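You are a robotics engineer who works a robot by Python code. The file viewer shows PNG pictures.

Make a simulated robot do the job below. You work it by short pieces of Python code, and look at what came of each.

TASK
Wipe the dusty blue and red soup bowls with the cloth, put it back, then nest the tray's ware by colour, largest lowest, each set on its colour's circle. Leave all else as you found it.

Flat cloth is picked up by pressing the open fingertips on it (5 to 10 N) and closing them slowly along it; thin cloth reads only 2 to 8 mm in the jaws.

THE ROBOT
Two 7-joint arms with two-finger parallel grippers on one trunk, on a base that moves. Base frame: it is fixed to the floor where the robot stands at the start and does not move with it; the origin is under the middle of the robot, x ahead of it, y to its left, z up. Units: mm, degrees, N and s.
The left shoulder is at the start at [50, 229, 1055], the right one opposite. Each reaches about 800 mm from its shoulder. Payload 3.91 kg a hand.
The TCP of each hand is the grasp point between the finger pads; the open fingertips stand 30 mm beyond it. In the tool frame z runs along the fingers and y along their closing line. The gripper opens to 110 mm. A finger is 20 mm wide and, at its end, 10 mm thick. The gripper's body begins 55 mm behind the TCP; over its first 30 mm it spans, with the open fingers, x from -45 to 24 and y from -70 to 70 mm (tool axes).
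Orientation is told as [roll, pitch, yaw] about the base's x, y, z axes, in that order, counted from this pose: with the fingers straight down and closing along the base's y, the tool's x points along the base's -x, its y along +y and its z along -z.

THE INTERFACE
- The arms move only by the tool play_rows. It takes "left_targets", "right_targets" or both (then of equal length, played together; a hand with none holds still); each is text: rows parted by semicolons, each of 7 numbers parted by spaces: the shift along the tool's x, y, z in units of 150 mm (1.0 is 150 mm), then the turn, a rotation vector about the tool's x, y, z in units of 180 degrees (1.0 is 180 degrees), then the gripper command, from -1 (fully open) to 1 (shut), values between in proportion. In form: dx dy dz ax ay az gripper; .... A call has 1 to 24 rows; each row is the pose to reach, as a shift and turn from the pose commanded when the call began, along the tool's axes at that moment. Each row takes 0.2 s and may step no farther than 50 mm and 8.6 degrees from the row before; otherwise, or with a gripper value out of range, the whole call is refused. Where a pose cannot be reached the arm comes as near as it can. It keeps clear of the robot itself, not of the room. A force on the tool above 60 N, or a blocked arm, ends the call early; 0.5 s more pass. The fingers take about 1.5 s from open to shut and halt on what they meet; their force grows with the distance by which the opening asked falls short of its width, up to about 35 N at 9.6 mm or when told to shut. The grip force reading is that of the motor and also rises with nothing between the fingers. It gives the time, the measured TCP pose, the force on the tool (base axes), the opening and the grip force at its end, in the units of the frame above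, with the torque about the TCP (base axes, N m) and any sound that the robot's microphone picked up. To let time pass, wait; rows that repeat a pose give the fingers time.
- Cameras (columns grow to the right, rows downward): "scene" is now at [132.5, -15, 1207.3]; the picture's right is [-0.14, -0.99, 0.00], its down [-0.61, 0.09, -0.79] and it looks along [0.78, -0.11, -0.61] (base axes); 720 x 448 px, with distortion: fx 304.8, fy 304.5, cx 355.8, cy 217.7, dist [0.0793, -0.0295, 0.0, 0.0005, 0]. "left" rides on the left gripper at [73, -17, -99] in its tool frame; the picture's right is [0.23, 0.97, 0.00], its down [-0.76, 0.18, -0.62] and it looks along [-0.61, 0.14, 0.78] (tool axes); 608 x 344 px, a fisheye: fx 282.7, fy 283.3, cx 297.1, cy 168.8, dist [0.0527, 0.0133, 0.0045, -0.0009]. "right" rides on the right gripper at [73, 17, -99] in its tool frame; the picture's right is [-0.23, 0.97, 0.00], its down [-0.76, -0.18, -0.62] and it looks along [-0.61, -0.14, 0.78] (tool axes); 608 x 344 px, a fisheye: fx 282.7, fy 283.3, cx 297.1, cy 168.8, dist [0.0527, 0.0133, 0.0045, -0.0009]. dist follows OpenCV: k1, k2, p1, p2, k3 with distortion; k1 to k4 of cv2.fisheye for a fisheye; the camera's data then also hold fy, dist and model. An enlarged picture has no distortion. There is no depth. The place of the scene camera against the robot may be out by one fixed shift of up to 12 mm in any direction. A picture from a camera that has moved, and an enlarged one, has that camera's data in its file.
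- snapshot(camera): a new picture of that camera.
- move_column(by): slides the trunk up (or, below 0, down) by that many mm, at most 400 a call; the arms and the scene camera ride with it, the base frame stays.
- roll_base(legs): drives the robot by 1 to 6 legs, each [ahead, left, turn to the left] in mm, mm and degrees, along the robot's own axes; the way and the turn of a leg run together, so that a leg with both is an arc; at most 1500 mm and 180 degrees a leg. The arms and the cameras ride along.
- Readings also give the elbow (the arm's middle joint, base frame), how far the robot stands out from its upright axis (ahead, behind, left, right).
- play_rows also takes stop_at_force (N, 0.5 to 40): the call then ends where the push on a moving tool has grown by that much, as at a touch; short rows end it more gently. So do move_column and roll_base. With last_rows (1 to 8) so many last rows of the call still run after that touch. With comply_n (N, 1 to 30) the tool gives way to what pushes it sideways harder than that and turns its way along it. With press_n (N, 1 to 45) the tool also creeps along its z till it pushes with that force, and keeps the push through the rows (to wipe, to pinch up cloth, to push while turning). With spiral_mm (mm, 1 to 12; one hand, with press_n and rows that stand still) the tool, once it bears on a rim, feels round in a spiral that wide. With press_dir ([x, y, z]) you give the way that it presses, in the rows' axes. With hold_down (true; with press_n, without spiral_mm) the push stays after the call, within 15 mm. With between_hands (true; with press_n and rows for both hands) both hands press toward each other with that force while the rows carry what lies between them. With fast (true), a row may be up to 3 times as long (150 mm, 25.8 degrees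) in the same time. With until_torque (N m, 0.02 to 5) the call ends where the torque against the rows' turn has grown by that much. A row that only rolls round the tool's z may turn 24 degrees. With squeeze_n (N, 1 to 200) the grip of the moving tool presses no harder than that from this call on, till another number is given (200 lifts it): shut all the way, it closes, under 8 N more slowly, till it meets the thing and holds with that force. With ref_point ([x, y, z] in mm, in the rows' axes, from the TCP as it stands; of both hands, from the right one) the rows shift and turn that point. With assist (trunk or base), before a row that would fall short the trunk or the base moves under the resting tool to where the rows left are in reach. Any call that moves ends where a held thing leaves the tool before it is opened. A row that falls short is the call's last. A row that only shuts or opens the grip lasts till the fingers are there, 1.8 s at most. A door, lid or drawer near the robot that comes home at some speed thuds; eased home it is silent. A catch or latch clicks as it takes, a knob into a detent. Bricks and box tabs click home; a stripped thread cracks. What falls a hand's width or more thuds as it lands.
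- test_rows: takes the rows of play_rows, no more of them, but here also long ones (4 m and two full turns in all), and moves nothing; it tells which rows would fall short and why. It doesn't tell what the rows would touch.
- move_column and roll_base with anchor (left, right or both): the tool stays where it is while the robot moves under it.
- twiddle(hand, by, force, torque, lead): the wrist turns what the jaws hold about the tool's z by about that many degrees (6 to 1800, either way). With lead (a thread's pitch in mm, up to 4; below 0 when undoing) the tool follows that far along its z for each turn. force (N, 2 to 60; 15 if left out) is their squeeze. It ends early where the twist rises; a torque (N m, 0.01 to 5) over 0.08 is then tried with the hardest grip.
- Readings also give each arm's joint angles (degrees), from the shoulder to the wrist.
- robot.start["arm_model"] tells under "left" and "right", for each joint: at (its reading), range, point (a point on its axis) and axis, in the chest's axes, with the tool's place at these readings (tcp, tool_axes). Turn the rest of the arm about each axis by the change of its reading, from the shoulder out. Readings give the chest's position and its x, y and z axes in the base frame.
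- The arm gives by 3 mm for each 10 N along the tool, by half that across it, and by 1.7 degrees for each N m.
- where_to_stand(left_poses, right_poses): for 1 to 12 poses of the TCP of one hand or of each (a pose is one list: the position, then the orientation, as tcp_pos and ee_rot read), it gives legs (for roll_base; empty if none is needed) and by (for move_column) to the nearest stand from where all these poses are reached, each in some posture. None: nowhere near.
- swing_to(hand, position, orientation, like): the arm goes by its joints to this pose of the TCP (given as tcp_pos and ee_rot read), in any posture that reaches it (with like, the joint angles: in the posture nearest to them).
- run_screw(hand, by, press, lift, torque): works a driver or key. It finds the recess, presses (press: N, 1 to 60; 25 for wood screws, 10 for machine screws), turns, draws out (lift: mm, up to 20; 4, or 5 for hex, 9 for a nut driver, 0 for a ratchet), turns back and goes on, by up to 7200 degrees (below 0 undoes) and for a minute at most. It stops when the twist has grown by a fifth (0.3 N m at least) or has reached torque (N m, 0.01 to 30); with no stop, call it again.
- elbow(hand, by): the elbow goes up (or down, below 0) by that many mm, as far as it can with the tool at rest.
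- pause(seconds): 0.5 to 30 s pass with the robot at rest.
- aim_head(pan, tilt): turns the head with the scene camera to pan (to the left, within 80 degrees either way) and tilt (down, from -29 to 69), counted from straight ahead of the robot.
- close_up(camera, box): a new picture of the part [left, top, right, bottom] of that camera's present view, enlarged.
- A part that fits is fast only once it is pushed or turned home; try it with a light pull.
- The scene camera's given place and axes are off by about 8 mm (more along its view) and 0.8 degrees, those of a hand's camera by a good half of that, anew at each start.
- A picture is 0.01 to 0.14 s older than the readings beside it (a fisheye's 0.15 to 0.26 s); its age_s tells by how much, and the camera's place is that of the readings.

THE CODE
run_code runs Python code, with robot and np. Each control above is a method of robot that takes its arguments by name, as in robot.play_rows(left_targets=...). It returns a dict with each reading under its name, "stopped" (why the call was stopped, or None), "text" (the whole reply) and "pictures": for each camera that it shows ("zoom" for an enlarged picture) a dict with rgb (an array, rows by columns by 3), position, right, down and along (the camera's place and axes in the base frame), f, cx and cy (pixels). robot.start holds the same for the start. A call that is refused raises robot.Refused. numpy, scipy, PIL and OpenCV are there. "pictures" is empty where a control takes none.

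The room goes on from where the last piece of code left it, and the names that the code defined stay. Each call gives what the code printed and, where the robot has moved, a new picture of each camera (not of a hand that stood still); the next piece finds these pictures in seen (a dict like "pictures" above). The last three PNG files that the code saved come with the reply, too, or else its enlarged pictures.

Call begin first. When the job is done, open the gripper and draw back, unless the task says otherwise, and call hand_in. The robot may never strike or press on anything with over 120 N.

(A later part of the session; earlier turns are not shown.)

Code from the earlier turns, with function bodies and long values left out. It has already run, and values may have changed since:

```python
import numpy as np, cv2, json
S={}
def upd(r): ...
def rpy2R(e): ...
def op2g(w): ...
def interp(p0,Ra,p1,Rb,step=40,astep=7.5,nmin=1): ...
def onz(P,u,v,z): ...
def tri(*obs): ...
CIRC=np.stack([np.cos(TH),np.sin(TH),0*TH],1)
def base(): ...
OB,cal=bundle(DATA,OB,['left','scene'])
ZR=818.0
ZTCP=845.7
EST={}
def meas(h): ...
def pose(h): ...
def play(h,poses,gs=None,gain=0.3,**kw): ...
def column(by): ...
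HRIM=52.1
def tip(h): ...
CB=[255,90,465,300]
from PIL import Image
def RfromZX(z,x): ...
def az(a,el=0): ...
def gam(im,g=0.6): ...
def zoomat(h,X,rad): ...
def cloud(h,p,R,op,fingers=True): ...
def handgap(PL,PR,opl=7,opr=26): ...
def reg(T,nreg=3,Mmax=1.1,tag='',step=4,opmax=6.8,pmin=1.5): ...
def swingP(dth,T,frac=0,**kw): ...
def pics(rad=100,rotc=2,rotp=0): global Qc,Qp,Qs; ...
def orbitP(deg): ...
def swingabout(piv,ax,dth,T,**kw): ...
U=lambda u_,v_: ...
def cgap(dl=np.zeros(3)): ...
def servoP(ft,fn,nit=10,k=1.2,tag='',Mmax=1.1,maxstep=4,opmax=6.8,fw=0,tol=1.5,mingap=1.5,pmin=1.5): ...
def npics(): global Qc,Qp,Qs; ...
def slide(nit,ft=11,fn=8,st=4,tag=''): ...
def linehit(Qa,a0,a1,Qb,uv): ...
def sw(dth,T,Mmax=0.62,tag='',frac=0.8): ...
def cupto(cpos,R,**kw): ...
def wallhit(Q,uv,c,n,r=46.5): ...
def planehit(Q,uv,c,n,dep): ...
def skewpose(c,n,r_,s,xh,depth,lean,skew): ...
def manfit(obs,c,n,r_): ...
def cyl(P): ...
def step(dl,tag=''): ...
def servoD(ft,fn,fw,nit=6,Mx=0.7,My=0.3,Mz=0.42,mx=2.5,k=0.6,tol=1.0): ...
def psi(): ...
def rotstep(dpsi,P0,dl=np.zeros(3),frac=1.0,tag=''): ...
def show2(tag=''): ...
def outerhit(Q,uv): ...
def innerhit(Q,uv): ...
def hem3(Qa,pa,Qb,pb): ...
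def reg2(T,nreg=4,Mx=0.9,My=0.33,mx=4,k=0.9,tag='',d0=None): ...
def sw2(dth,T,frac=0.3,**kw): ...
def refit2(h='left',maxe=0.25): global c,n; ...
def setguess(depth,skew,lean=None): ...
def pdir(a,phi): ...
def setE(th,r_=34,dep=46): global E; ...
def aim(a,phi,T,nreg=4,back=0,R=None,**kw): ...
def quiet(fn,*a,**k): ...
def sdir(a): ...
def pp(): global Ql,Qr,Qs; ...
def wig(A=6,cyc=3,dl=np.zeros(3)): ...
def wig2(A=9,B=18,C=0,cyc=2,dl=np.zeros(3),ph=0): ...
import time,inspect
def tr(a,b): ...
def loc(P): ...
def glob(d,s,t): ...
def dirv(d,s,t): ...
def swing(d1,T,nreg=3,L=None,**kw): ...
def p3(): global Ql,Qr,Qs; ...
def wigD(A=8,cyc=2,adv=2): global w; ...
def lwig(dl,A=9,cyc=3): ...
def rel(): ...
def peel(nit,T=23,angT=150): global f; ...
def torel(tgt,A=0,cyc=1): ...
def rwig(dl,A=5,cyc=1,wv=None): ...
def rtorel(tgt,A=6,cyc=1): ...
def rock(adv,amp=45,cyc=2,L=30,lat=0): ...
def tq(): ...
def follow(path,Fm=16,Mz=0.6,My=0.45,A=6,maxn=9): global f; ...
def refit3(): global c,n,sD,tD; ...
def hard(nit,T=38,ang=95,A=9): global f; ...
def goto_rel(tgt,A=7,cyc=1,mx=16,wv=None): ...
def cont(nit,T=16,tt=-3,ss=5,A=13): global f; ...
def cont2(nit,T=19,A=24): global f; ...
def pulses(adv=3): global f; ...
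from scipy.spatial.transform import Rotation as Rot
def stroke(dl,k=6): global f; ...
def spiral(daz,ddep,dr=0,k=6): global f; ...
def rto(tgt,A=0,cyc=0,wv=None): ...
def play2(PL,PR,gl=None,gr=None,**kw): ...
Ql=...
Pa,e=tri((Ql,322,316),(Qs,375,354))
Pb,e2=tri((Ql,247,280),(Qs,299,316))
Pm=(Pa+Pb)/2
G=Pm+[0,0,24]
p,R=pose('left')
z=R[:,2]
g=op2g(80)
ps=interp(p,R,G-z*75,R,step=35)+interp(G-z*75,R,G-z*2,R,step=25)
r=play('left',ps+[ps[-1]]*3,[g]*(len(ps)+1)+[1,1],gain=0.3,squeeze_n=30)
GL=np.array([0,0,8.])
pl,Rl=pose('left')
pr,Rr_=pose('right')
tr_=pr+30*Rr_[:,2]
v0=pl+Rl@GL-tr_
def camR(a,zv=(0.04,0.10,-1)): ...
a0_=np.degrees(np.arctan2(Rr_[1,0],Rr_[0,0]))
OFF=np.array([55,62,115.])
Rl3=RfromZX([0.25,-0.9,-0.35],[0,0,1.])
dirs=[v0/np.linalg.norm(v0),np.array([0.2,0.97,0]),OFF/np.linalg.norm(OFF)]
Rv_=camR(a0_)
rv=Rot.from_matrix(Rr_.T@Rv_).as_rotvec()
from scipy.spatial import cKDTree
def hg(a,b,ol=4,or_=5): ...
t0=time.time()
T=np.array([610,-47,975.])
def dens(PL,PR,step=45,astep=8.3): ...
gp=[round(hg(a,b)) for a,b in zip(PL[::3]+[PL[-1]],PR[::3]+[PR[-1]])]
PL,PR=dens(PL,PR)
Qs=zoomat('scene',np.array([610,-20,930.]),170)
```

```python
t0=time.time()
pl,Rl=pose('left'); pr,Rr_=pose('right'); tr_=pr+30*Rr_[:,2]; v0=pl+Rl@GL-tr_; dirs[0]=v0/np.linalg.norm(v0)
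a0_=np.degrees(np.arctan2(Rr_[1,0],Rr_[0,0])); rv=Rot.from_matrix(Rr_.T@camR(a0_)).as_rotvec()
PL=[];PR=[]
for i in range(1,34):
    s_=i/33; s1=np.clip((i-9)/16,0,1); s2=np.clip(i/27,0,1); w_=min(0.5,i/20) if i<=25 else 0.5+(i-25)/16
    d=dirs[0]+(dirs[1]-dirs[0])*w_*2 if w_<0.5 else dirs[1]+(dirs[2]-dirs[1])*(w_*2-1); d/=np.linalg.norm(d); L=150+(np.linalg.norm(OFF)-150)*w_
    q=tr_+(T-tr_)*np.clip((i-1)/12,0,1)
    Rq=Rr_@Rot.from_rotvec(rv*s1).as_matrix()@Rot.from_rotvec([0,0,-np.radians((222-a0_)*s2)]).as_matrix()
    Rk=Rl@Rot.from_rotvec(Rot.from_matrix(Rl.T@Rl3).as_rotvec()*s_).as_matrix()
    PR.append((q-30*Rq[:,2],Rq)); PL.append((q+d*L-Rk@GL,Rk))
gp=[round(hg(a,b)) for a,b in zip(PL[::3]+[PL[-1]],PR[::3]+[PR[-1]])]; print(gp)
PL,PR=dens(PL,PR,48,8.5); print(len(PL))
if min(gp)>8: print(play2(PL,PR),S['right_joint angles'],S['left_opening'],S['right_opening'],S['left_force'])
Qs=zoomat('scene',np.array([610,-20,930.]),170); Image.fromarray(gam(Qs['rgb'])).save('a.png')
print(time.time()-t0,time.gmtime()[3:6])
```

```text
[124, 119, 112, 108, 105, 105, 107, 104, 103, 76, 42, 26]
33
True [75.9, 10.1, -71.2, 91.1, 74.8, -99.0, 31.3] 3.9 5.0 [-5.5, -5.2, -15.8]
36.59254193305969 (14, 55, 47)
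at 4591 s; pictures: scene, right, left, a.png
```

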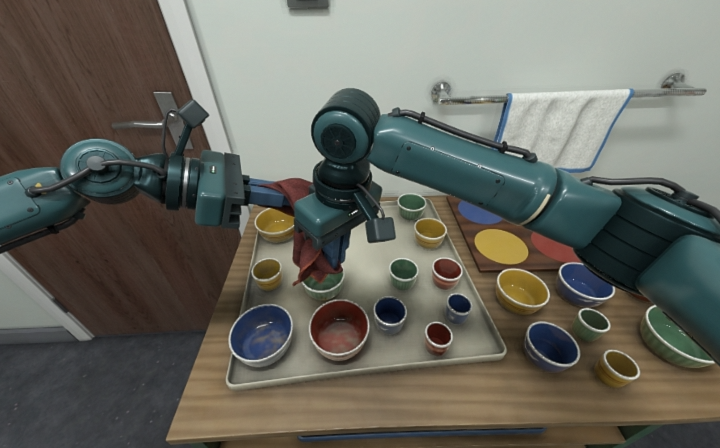

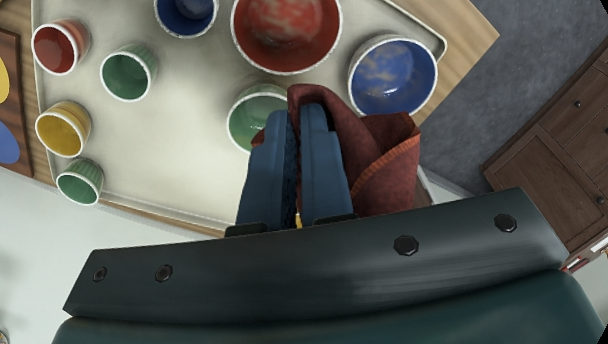

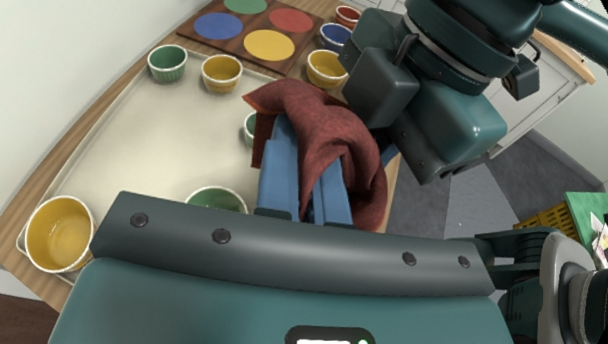

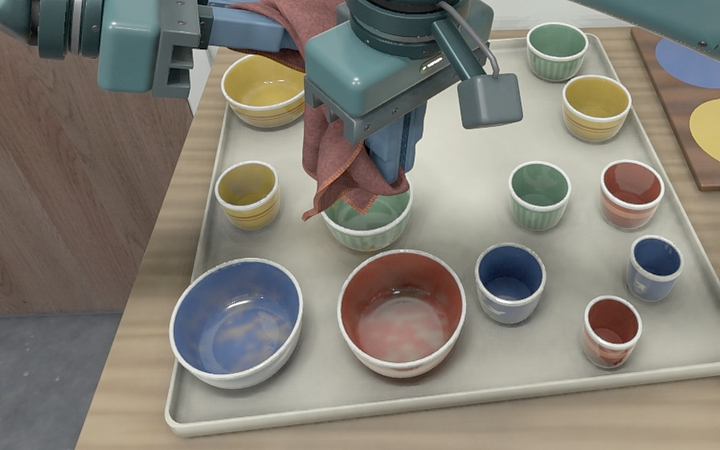

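```python
t0=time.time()
p,R=pose('left'); play('left',[(p+[-4,-5,-12],R),(p+[-7,-8,-24],R)],gain=0)
Rw=pose('right')[1]; Rl3=pose('left')[1]; DL=pose('left')[0]-tip('right'); print(DL)
def both(tips,**kw):
    PR=[(np.array(q,float)-30*Rw[:,2],Rw) for q in tips]; PL=[(np.array(q,float)+DL,Rl3) for q in tips]
    return play2(PL,PR,**kw)
def line(a,b,step): a=np.array(a,float); b=np.array(b,float); k=max(1,int(np.ceil(np.linalg.norm(b-a)/step))); return [a+(b-a)*i/k for i in range(1,k+1)]
def fsum(): return np.array(S['left_force'])+np.array(S['right_force'])
def down(k,off=(16,-14)):
    x,y=OB[k][:2]; q=np.array([x+off[0],y+off[1],860.])
    both(line(tip('right'),q,40)+line(q,q-[0,0,45],25)+line(q-[0,0,45],[x+4,y-4,790],14)); print(fsum(),S['left_force'])
    q=tip('right'); both(line(q,[q[0],q[1],769],3.5),stop_at_force=3); print('touch z',meas('right')[0][2]+30*Rw[2,2],fsum(),S['left_force'])
    return tip('right')[2]
zf=down('R1')
def circ(k,r,z,turns=1,n_=12,a0=0,off=(4,-4),sg=1):
    x,y=OB[k][:2]; return [np.array([x+off[0]+r*np.cos(a0+sg*2*np.pi*i/n_),y+off[1]+r*np.sin(a0+sg*2*np.pi*i/n_),z]) for i in range(int(turns*n_)+1)]
both(circ('R1',10,zf,1,8)+circ('R1',21,zf,1,13)); print(fsum())
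Qs=zoomat('scene',np.array([610,-47,790.]),75); Image.fromarray(gam(Qs['rgb'])).save('a.png')
print(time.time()-t0,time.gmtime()[3:6])
```

```text
[43.98 64.61 89.05]
[-0.5  0.3 -0.2] [-1.8, -2.0, -4.4]
STOP/SHORT stopped in row 4 (right hand): the force on the tool changed by as much as was asked; the commanded pose now lies on the row's line, as far along as the tool got []
touch z 785.0502770244997 [-0.3 -0.6  0. ] [-1.1, -1.2, -3.1]
[-0.2  0.   0.3]
55.24730157852173 (14, 57, 5)
at 4600 s; pictures: scene, right, left, a.png
```

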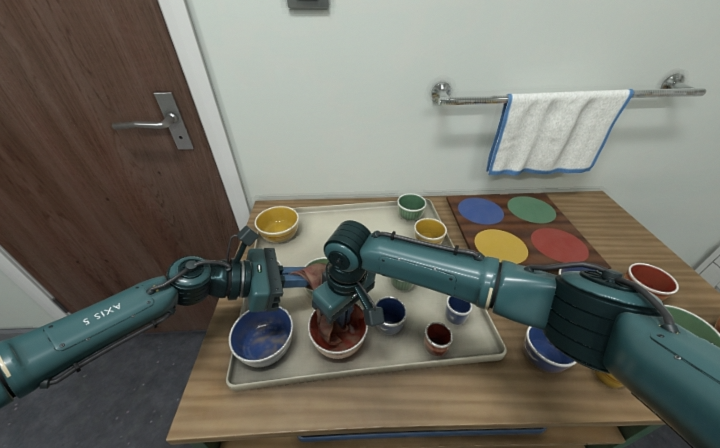

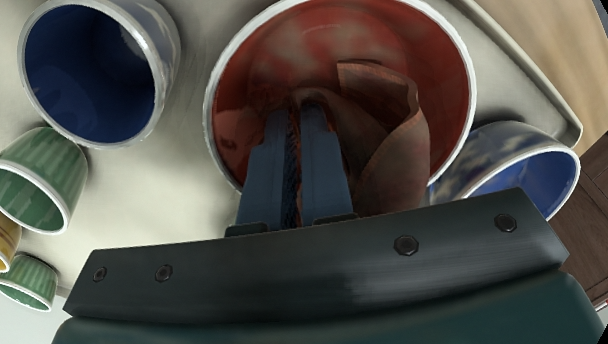

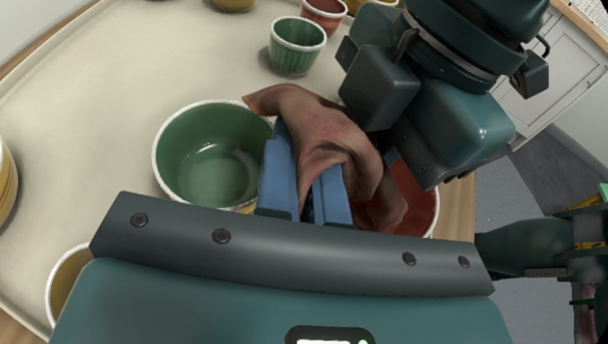

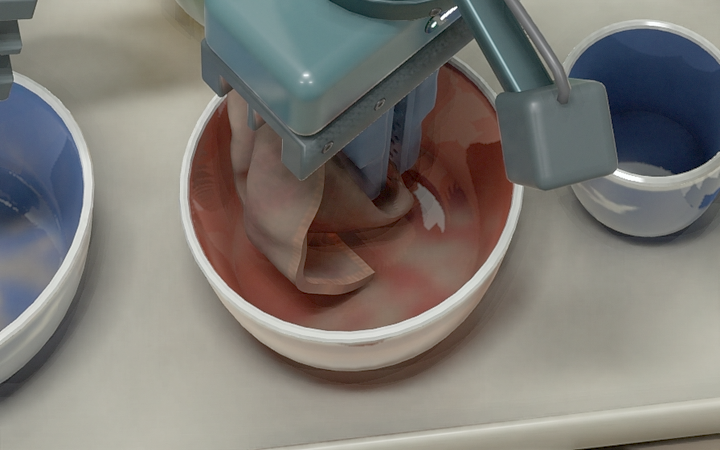

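```python
t0=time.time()
DL=DL+[-2,-2,-6]; q=tip('right')
for z_ in (781,778.5,776):
    both([[q[0]-6,q[1],z_]]*2); F=fsum(); print(z_,F,meas('right')[0][2]+30*Rw[2,2])
    if F[2]>2.2: break
zf=z_
both(circ('R1',13,zf,1,8,off=(2,-2))+circ('R1',25,zf,1,14,off=(2,-2))); print(fsum())
Qs=zoomat('scene',np.array([610,-47,790.]),75); Image.fromarray(gam(Qs['rgb'])).save('a.png')
print(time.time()-t0,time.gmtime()[3:6])
```

```text
781 [ 1.3 -0.3  5.7] 784.0502770244997
[-1.2 -2.9  6.9]
52.578410387039185 (14, 58, 13)
at 4607 s; pictures: scene, right, left, a.png
```

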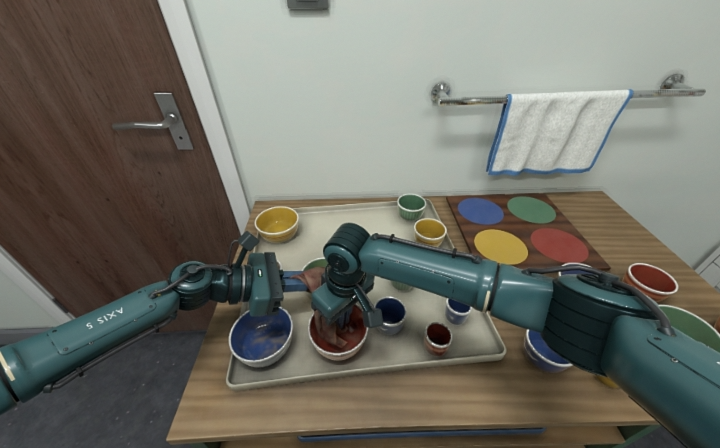

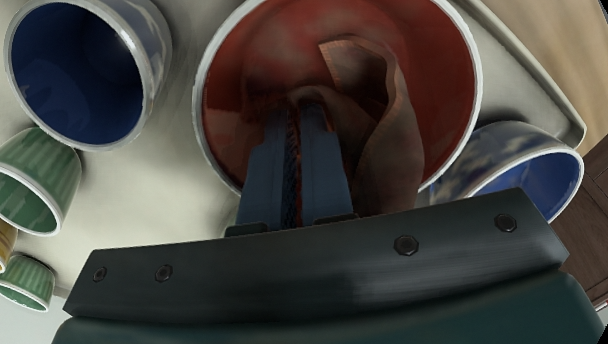

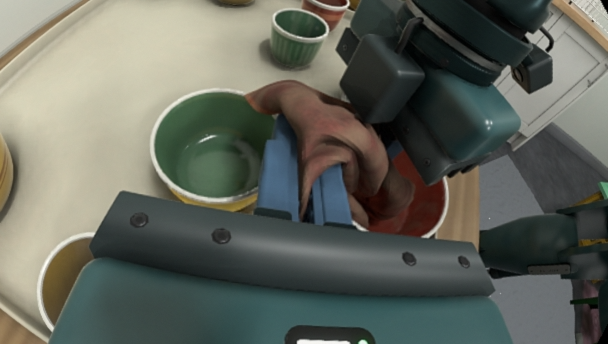

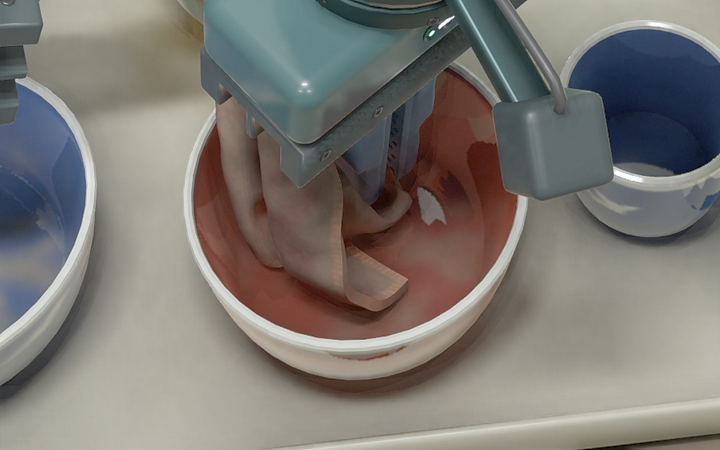

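```python
t0=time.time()
o=(-4,-7)
both(circ('R1',20,781,1,8,off=o)+circ('R1',31,782,1,10,off=o)[1:]+circ('R1',35,786,1,11,off=o)[1:]+circ('R1',28,781,1,9,off=o,sg=-1)[1:]); print(fsum())
q=tip('right'); both([[618,-44,790],[620,-42,820],[622,-35,860],[625,0,885],[625,50,890]]); print(fsum(),S['left_force'])
Qs=zoomat('scene',np.array([610,-47,790.]),65); Image.fromarray(gam(Qs['rgb'])).save('a.png')
print(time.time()-t0,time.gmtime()[3:6])
```

```text
[-1.7  1.9  3.5]
Traceback (most recent call last):
  File "code448", line 4, in <module>
    q=tip('right'); both([[618,-44,790],[620,-42,820],[622,-35,860],[625,0,885],[625,50,890]]); print(fsum(),S['left_force'])
                    ~~~~^^^^^^^^^^^^^^^^^^^^^^^^^^^^^^^^^^^^^^^^^^^^^^^^^^^^^^^^^^^^^^^^^^^^^^
  File "code446", line 6, in both
    return play2(PL,PR,**kw)
  File "code440", line 11, in play2
    r=upd(robot.play_rows(**a,**kw)); bad=r['stopped'] or 'out of reach' in r['text']
          ~~~~~~~~~~~~~~~^^^^^^^^^^
Refused: row 5 steps farther than a row can; nothing moved
at 4615 s; pictures: scene, right, left
```

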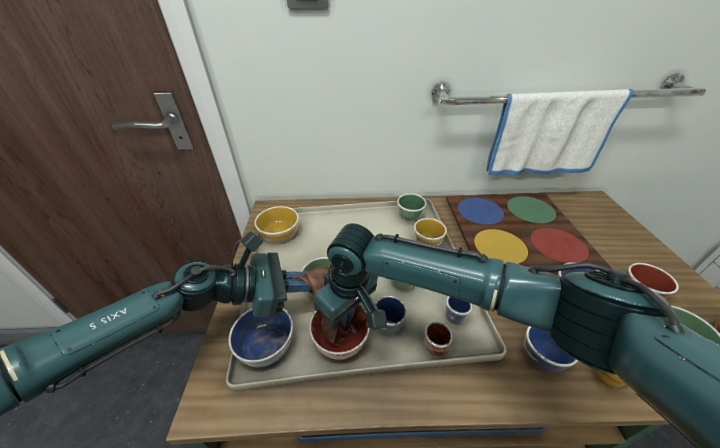

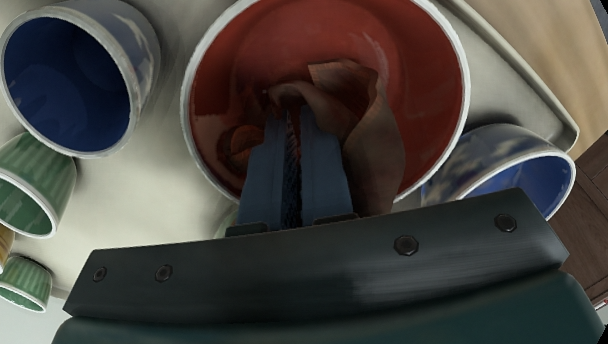

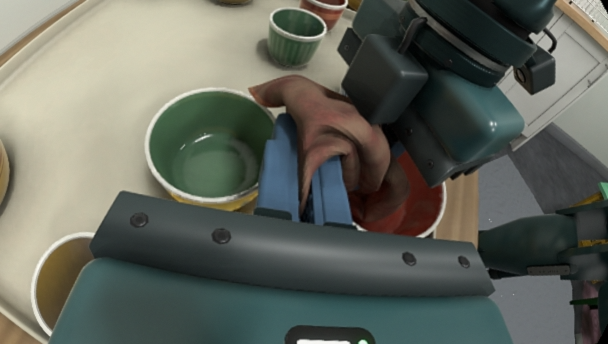

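```python
t0=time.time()
q=tip('right'); both(line(q,[622,-42,800],20)+line([622,-42,800],[625,-40,875],30)+line([625,-40,875],[622,80,880],42)); print(fsum(),S['left_force'],S['right_opening'],S['left_opening'])
Qs=zoomat('scene',np.array([610,-47,790.]),65); Image.fromarray(gam(Qs['rgb'])).save('a.png')
Qr=zoomat('right',np.array([610,-47,790.]),65); Image.fromarray(gam(Qr['rgb'])).save('b.png')
print(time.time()-t0,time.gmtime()[3:6])
```

```text
[0.6 0.6 0.3] [-0.4, 0.2, -1.7] 4.9 3.8
23.584176301956177 (15, 0, 7)
at 4618 s; pictures: scene, right, left, a.png, b.png
```

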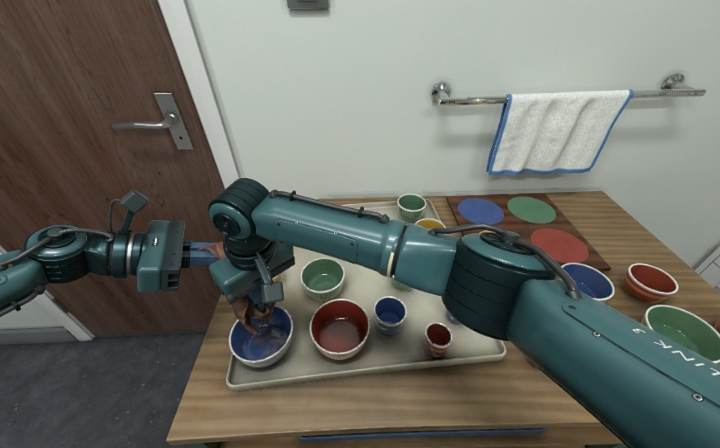

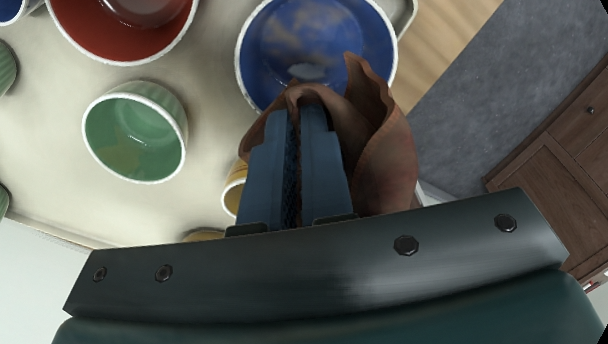

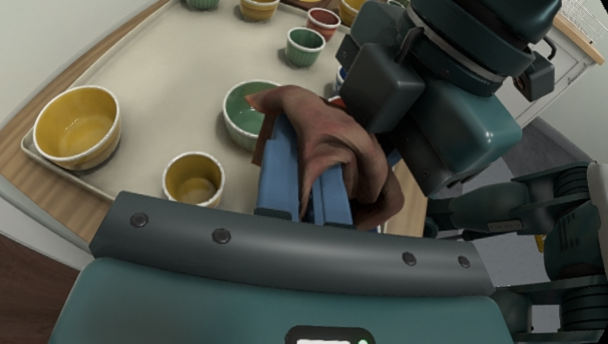

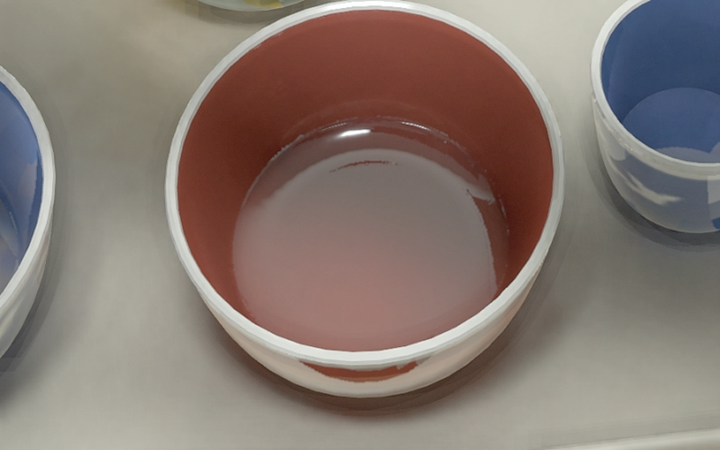

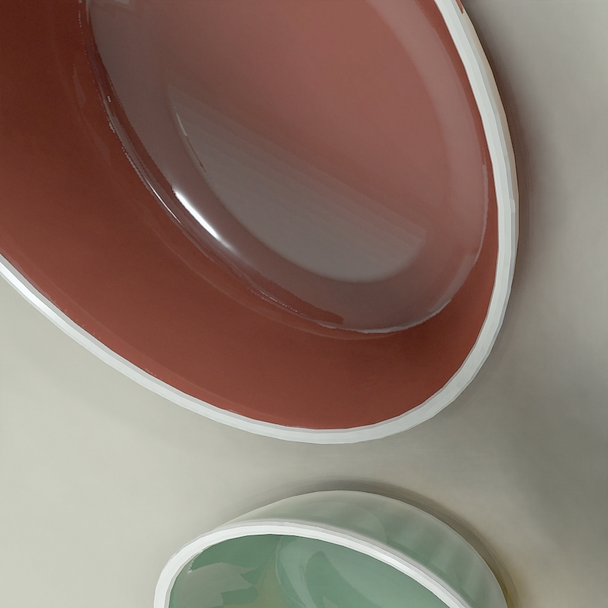

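```python
t0=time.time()
x,y=OB['B1'][:2]; o=(-4,-7)
q=np.array([x+16,y-14,850.])
both(line(tip('right'),q,40)+[q-[0,0,25],q-[4,-3,45],np.array([x+5,y-6,791]),np.array([x+3,y-6,784]),np.array([x+3,y-6,781])]); F=fsum(); print(F)
zf=781 if F[2]<10 else 783
if F[2]<20:
    both(circ('B1',11,zf,1,6,off=o)+circ('B1',22,zf,1,8,off=o)[1:]+circ('B1',31,zf+1,1,10,off=o)[1:]+circ('B1',35,zf+5,1,11,off=o)[1:]+circ('B1',29,zf,1,9,off=o,sg=-1)[1:]); print(fsum())
    q=tip('right'); both(line(q,[622,92,800],20)+line([622,92,800],[625,92,875],36)+line([625,92,875],[640,-30,900],44)); print(fsum(),S['left_force'],S['right_opening'],S['left_opening'])
Qs=zoomat('scene',np.array([609,94,790.]),65); Image.fromarray(gam(Qs['rgb'])).save('a.png')
Qr=zoomat('right',np.array([609,94,790.]),65); Image.fromarray(gam(Qr['rgb'])).save('b.png')
print(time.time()-t0,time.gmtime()[3:6])
```

```text
[ 1.  -0.8  8.3]
STOP/SHORT None ['right hand out of reach, approached as far as the arm can: row 16 (row 16: joint 2 at its end (1 is at the shoulder); short by 10.0 mm and 0.0 degrees)']
[-0.7 -1.1  5.1]
[1.  0.6 0.6] [-0.4, 0.0, -0.9] 5.0 3.8
54.95076560974121 (15, 1, 19)
at 4626 s; pictures: scene, right, left, a.png, b.png
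```

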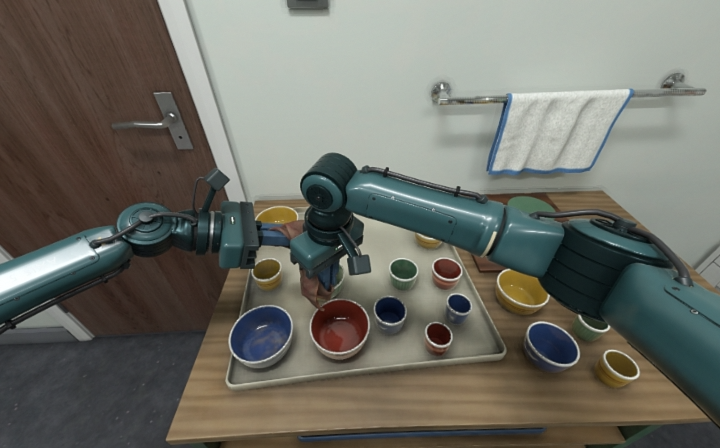

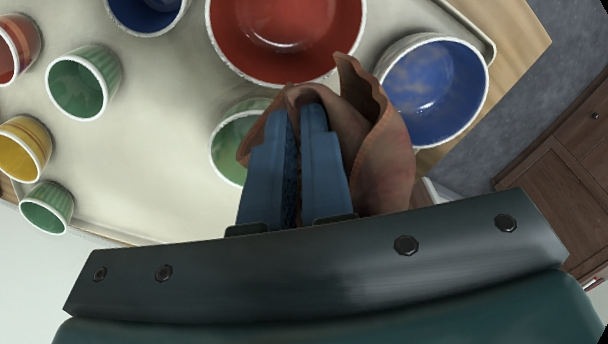

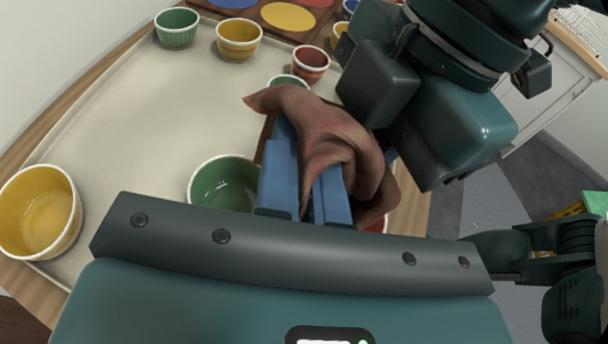

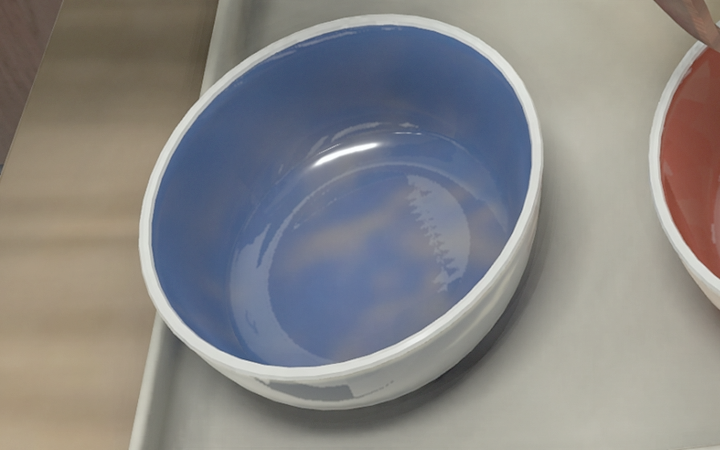

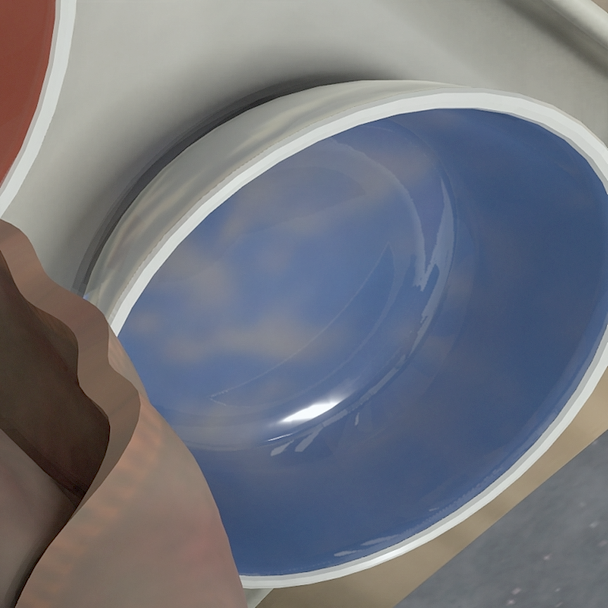

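```python
t0=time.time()
upd(robot.roll_base(legs=[[-6,75,0]])); EST['left']=meas('left'); EST['right']=meas('right'); print(base(),S['stopped'])
x,y=OB['B1'][:2]; o=(-4,-7); q=np.array([x+16,y-14,850.])
ok=both(line(tip('right'),q,40)+[q-[0,0,25],q-[4,-3,45],np.array([x+5,y-6,791]),np.array([x+3,y-6,784])]+circ('B1',11,781,1,6,off=o)+circ('B1',22,781,1,8,off=o)[1:]+circ('B1',31,782,1,10,off=o)[1:]); print(ok,fsum())
if ok: ok=both(circ('B1',35,786,1,11,off=o)[1:]+circ('B1',37,794,1,11,off=(-3,-5))[1:]+[np.array([x+28,y-6,786.])]+circ('B1',27,781,1,9,off=o,sg=-1)[1:]+circ('B1',16,781,1,7,off=o,sg=-1)[1:]); print(ok,fsum())
q=tip('right'); both(line(q,[620,90,800],20)+line([620,90,800],[625,92,875],38)+line([625,92,875],[640,-30,900],44)); print(fsum(),S['left_force'],S['right_opening'],S['left_opening'])
Qs=zoomat('scene',np.array([609,94,790.]),65); Image.fromarray(gam(Qs['rgb'])).save('a.png')
Qr=zoomat('right',np.array([609,94,790.]),65); Image.fromarray(gam(Qr['rgb'])).save('b.png')
print(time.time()-t0,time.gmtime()[3:6])
```

```text
[166.4  22.1  -3.9] None
True [ 0.4 -0.5  3.6]
True [0.3 0.1 5.1]
[-1.1  0.5  1.1] [-1.7, -0.2, -0.4] 5.0 3.8
115.83657455444336 (15, 3, 32)
at 4646 s; pictures: scene, a.png, b.png
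```

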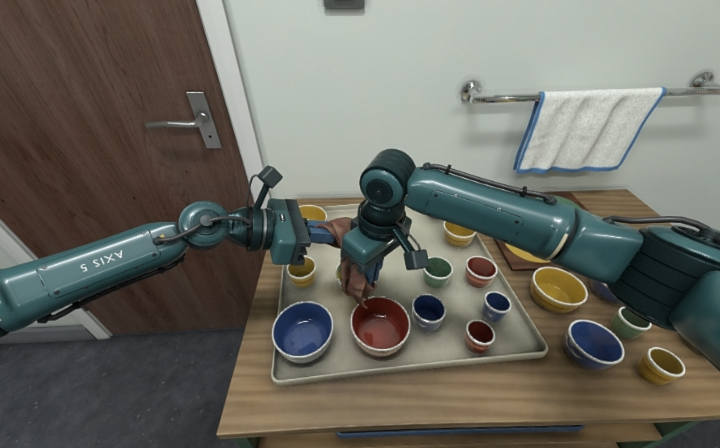

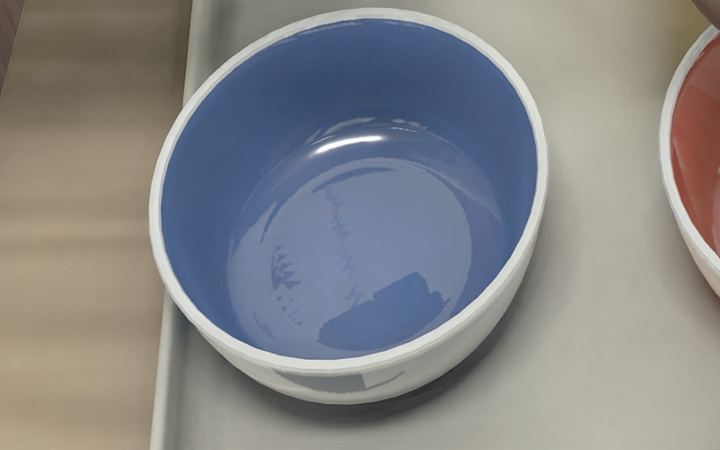

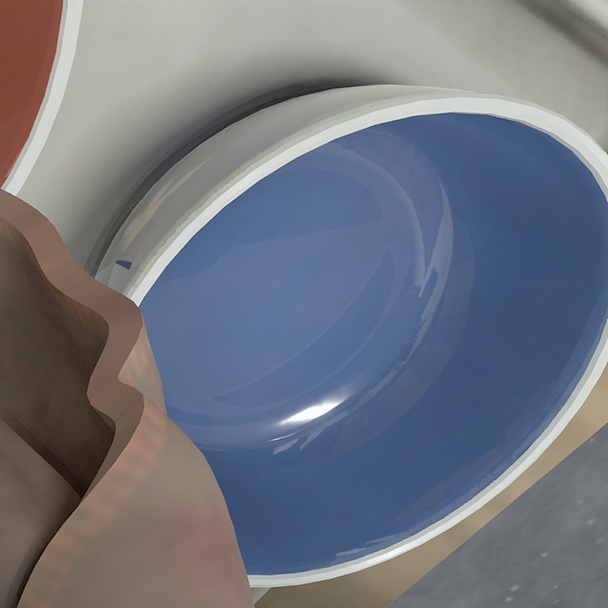

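```python
t0=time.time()
both(line(tip('right'),[665,-45,1035],45))
pl,Rl=pose('left'); pr,Rr_=pose('right'); g=op2g(30)
Rl4=RfromZX([0.8,-0.45,-0.4],[0,0,1.]); Rv2=rpy2R([0,0,0])
PR=[(pr,Rr_)]*2+interp(pr,Rr_,np.array([570,-260,1065.]),Rv2,step=35,astep=8)
PL=[(pl,Rl)]*5+interp(pl,Rl,np.array([878,-118,1125.]),Rl4,step=28,astep=8)
ok=play2(PL,PR,gr=[g]); print(ok,S['right_opening'],S['right_grasp_force'],S['left_force'],S['left_opening'])
Qs=zoomat('scene',np.array([890,-100,980.]),190); Image.fromarray(gam(Qs['rgb'])).save('a.png')
print(S['chest position'],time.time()-t0,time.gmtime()[3:6])
print(ZTCP,ZR,HRIM,CIRC,CB)
```

```text
True 29.7 0.1 [-0.6, 0.7, -0.5] 3.8
[165.7, 24.1, 1195.5] 26.678090572357178 (15, 4, 39)
845.7 818.0 52.1 [[ 1.    0.    0.  ]
 [ 0.99  0.13  0.  ]
 [ 0.97  0.26  0.  ]
 [ 0.92  0.38  0.  ]
 [ 0.87  0.5   0.  ]
 [ 0.79  0.61  0.  ]
 [ 0.71  0.71  0.  ]
 [ 0.61  0.79  0.  ]
 [ 0.5   0.87  0.  ]
 [ 0.38  0.92  0.  ]
 [ 0.26  0.97  0.  ]
 [ 0.13  0.99  0.  ]
 [ 0.    1.    0.  ]
 [-0.13  0.99  0.  ]
 [-0.26  0.97  0.  ]
 [-0.38  0.92  0.  ]
 [-0.5   0.87  0.  ]
 [-0.61  0.79  0.  ]
 [-0.71  0.71  0.  ]
 [-0.79  0.61  0.  ]
 [-0.87  0.5   0.  ]
 [-0.92  0.38  0.  ]
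 [-0.97  0.26  0.  ]
 [-0.99  0.13  0.  ]
 [-1.    0.    0.  ]
 [-0.99 -0.13  0.  ]
 [-0.97 -0.26  0.  ]
 [-0.92 -0.38  0.  ]
 [-0.87 -0.5   0.  ]
 [-0.79 -0.61  0.  ]
 [-0.71 -0.71  0.  ]
 [-0.61 -0.79  0.  ]
 [-0.5  -0.87  0.  ]
 [-0.38 -0.92  0.  ]
 [-0.26 -0.97  0.  ]
 [-0.13 -0.99  0.  ]
 [-0.   -1.    0.  ]
 [ 0.13 -0.99  0.  ]
 [ 0.26 -0.97  0.  ]
 [ 0.38 -0.92  0.  ]
 [ 0.5  -0.87  0.  ]
 [ 0.61 -0.79  0.  ]
 [ 0.71 -0.71  0.  ]
 [ 0.79 -0.61  0.  ]
 [ 0.87 -0.5   0.  ]
 [ 0.92 -0.38  0.  ]
 [ 0.97 -0.26  0.  ]
 [ 0.99 -0.13  0.  ]] [255, 90, 465, 300]
at 4652 s; pictures: scene, right, left, a.png
```

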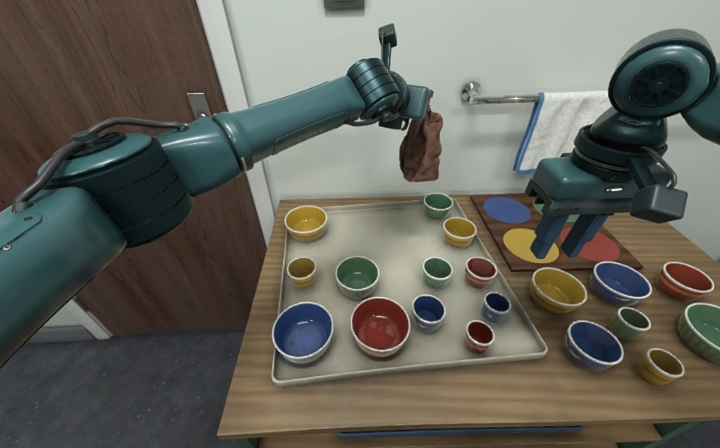

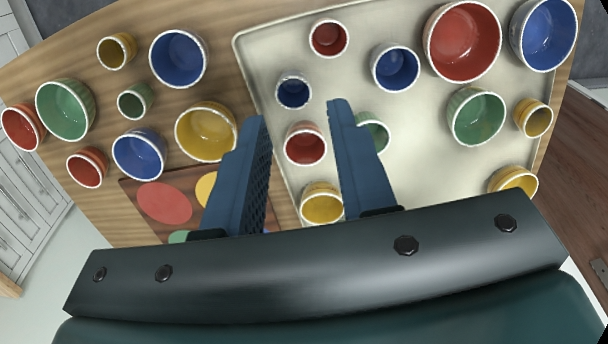

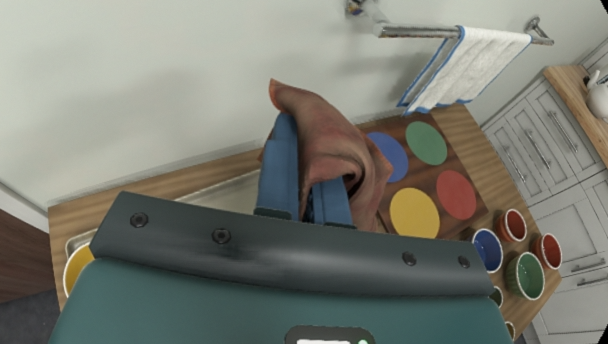

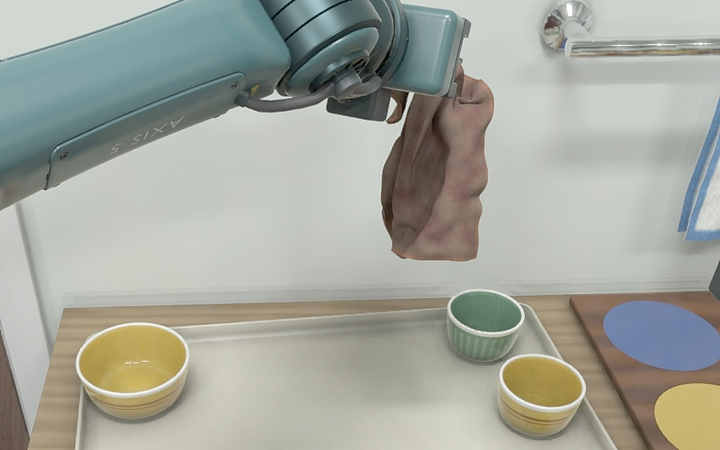

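```python
t0=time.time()
column(-110); pl,Rl=pose('left'); g=op2g(50)
pts=line(pl,[888,-95,925],35)+line([888,-95,925],[895,-45,868],25)+line([895,-45,868],[900,0,848],25)
q=pts[-1]; out=[q,q]+line(q,q+[-35,20,40],25)+line(q+[-35,20,40],[700,150,990],45)
r=play('left',[(a,Rl) for a in pts+out],[1]*len(pts)+[g]*len(out),gain=0); print(r['stopped'],[l for l in r['text'].split('\n') if 'out of reach' in l],S['left_opening'],S['left_force'])
Qs=zoomat('scene',np.array([900,-60,770.]),190); Image.fromarray(gam(Qs['rgb'])).save('a.png')
Qb=zoomat('scene',np.array([900,-540,772.]),150); Image.fromarray(Qb['rgb']).save('b.png')
print(S['chest position'],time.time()-t0,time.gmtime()[3:6]); print({k:np.round(v,0).tolist() for k,v in OB.items()})
```

```text
None [] 50.1 [0.4, -0.3, 0.1]
[166.0, 23.4, 1084.8] 44.65484309196472 (15, 5, 41)
{'B1': [609.0, 94.0, 818.0, 54.0], 'R1': [610.0, -47.0, 818.0, 54.0], 'G1': [571.0, -662.0, 814.0, 54.0], 'Y1': [919.0, 105.0, 818.0, 54.0], 'B2': [691.0, -562.0, 814.0, 47.0], 'R2': [563.0, -796.0, 814.0, 47.0], 'G2': [734.0, -13.0, 818.0, 47.0], 'Y2': [679.0, -425.0, 814.0, 47.0], 'B3': [561.0, -418.0, 814.0, 39.0], 'R3': [689.0, -699.0, 814.0, 39.0], 'G3': [976.0, -256.0, 818.0, 39.0], 'Y3': [863.0, -280.0, 818.0, 39.0], 'B4': [635.0, -145.0, 818.0, 31.0], 'R4': [732.0, -285.0, 818.0, 30.0], 'G4': [735.0, -191.0, 818.0, 31.0], 'Y4': [755.0, 110.0, 818.0, 31.0], 'B5': [643.0, -282.0, 818.0, 23.0], 'R5': [583.0, -225.0, 818.0, 23.0], 'G5': [601.0, -517.0, 814.0, 23.0], 'Y5': [522.0, -507.0, 814.0, 23.0]}
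at 4661 s; pictures: scene, right, left, a.png, b.png
```

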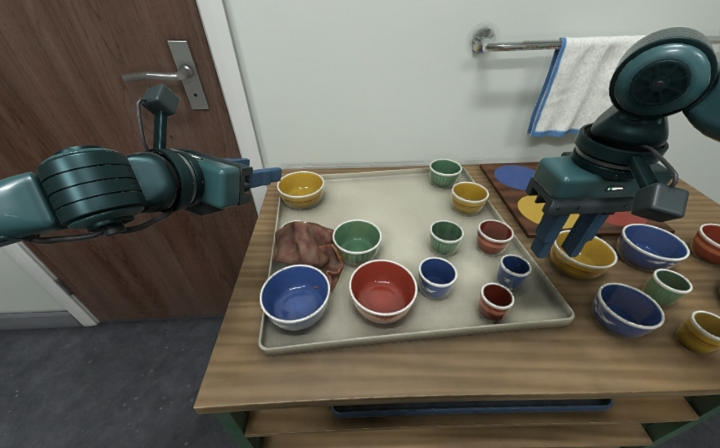

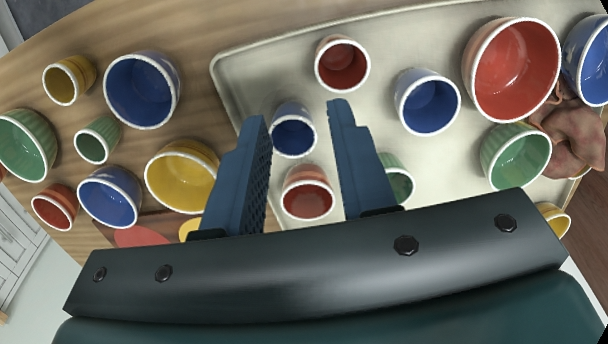

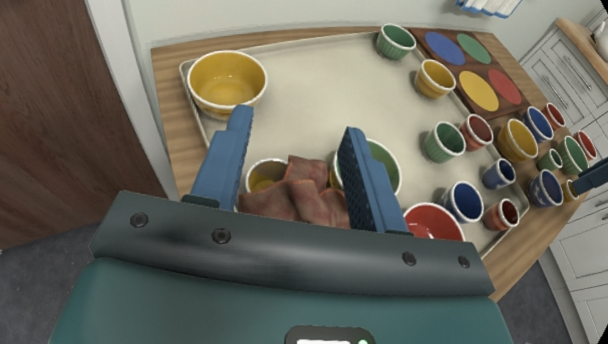

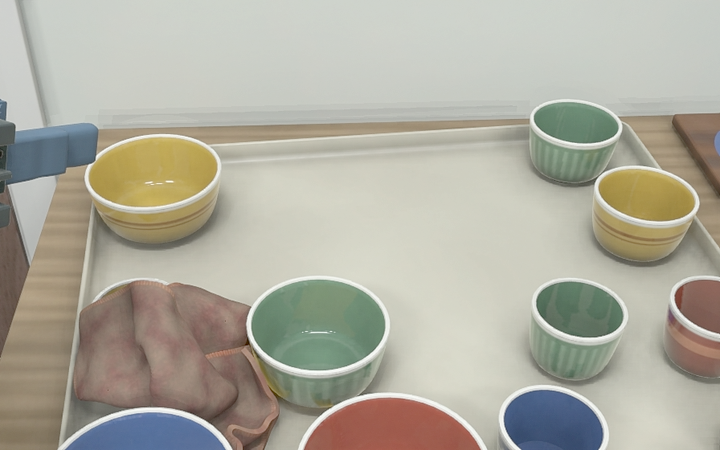

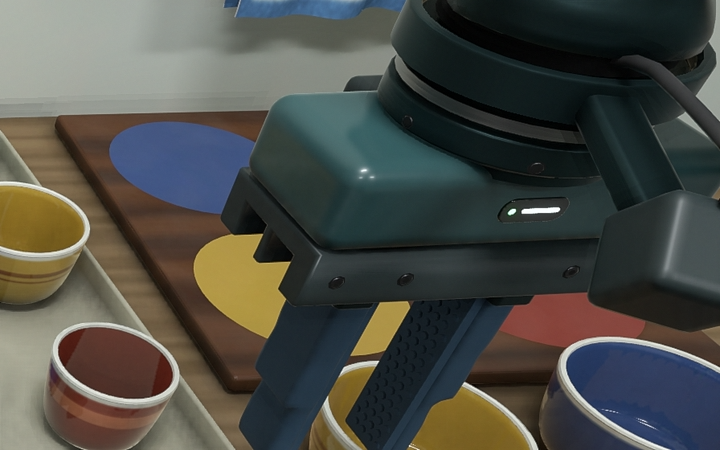

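```python
t0=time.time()
P=onz(Qs,163,372,800); print(P)
x,y=min(P[0],703),P[1]; Rv3=RfromZX([0.12,-0.03,-1],[1,-0.15,0]); z=Rv3[:,2]
pl,Rl=pose('left'); G=np.array([x,y,772.]); g=op2g(42)
ps=interp(pl,Rl,G-z*(30+110),Rv3,step=40,astep=8.4)+[(G-z*(30+75),Rv3),(G-z*(30+48),Rv3)]
r=play('left',ps,[g]*len(ps),gain=0.3); print(r['stopped'],[l for l in r['text'].split('\n') if 'out of reach' in l])
r=play('left',[(G-z*(30+d),Rv3) for d in (36,24,12,2)],stop_at_force=4); print(r['stopped'],tip('left'),S['left_force'])
p,R=pose('left'); play('left',[(p,R)]*2,[1,1],squeeze_n=25); print(S['left_opening'],S['left_grasp_force'])
if S['left_opening']>1.2:
    r=play('left',[(p+[0,0,d],R) for d in (15,40,75,115,160,200)],gain=0); print(r['stopped'],S['left_force'],S['left_opening'])
Qs=zoomat('scene',np.array([720,70,860.]),150); Image.fromarray(gam(Qs['rgb'])).save('a.png')
print(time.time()-t0,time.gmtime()[3:6])
```

```text
[711.63  90.83 800.  ]
None []
stopped in row 4 (left hand): the force on the tool changed by as much as was asked; the commanded pose now lies on the row's line, as far along as the tool got [702.26  91.64 779.64] [0.4, -0.4, 2.0]
10.0 19.7
None [-0.3, 0.3, 0.4] 10.2
49.36799693107605 (15, 7, 6)
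at 4670 s; pictures: scene, left, a.png
```

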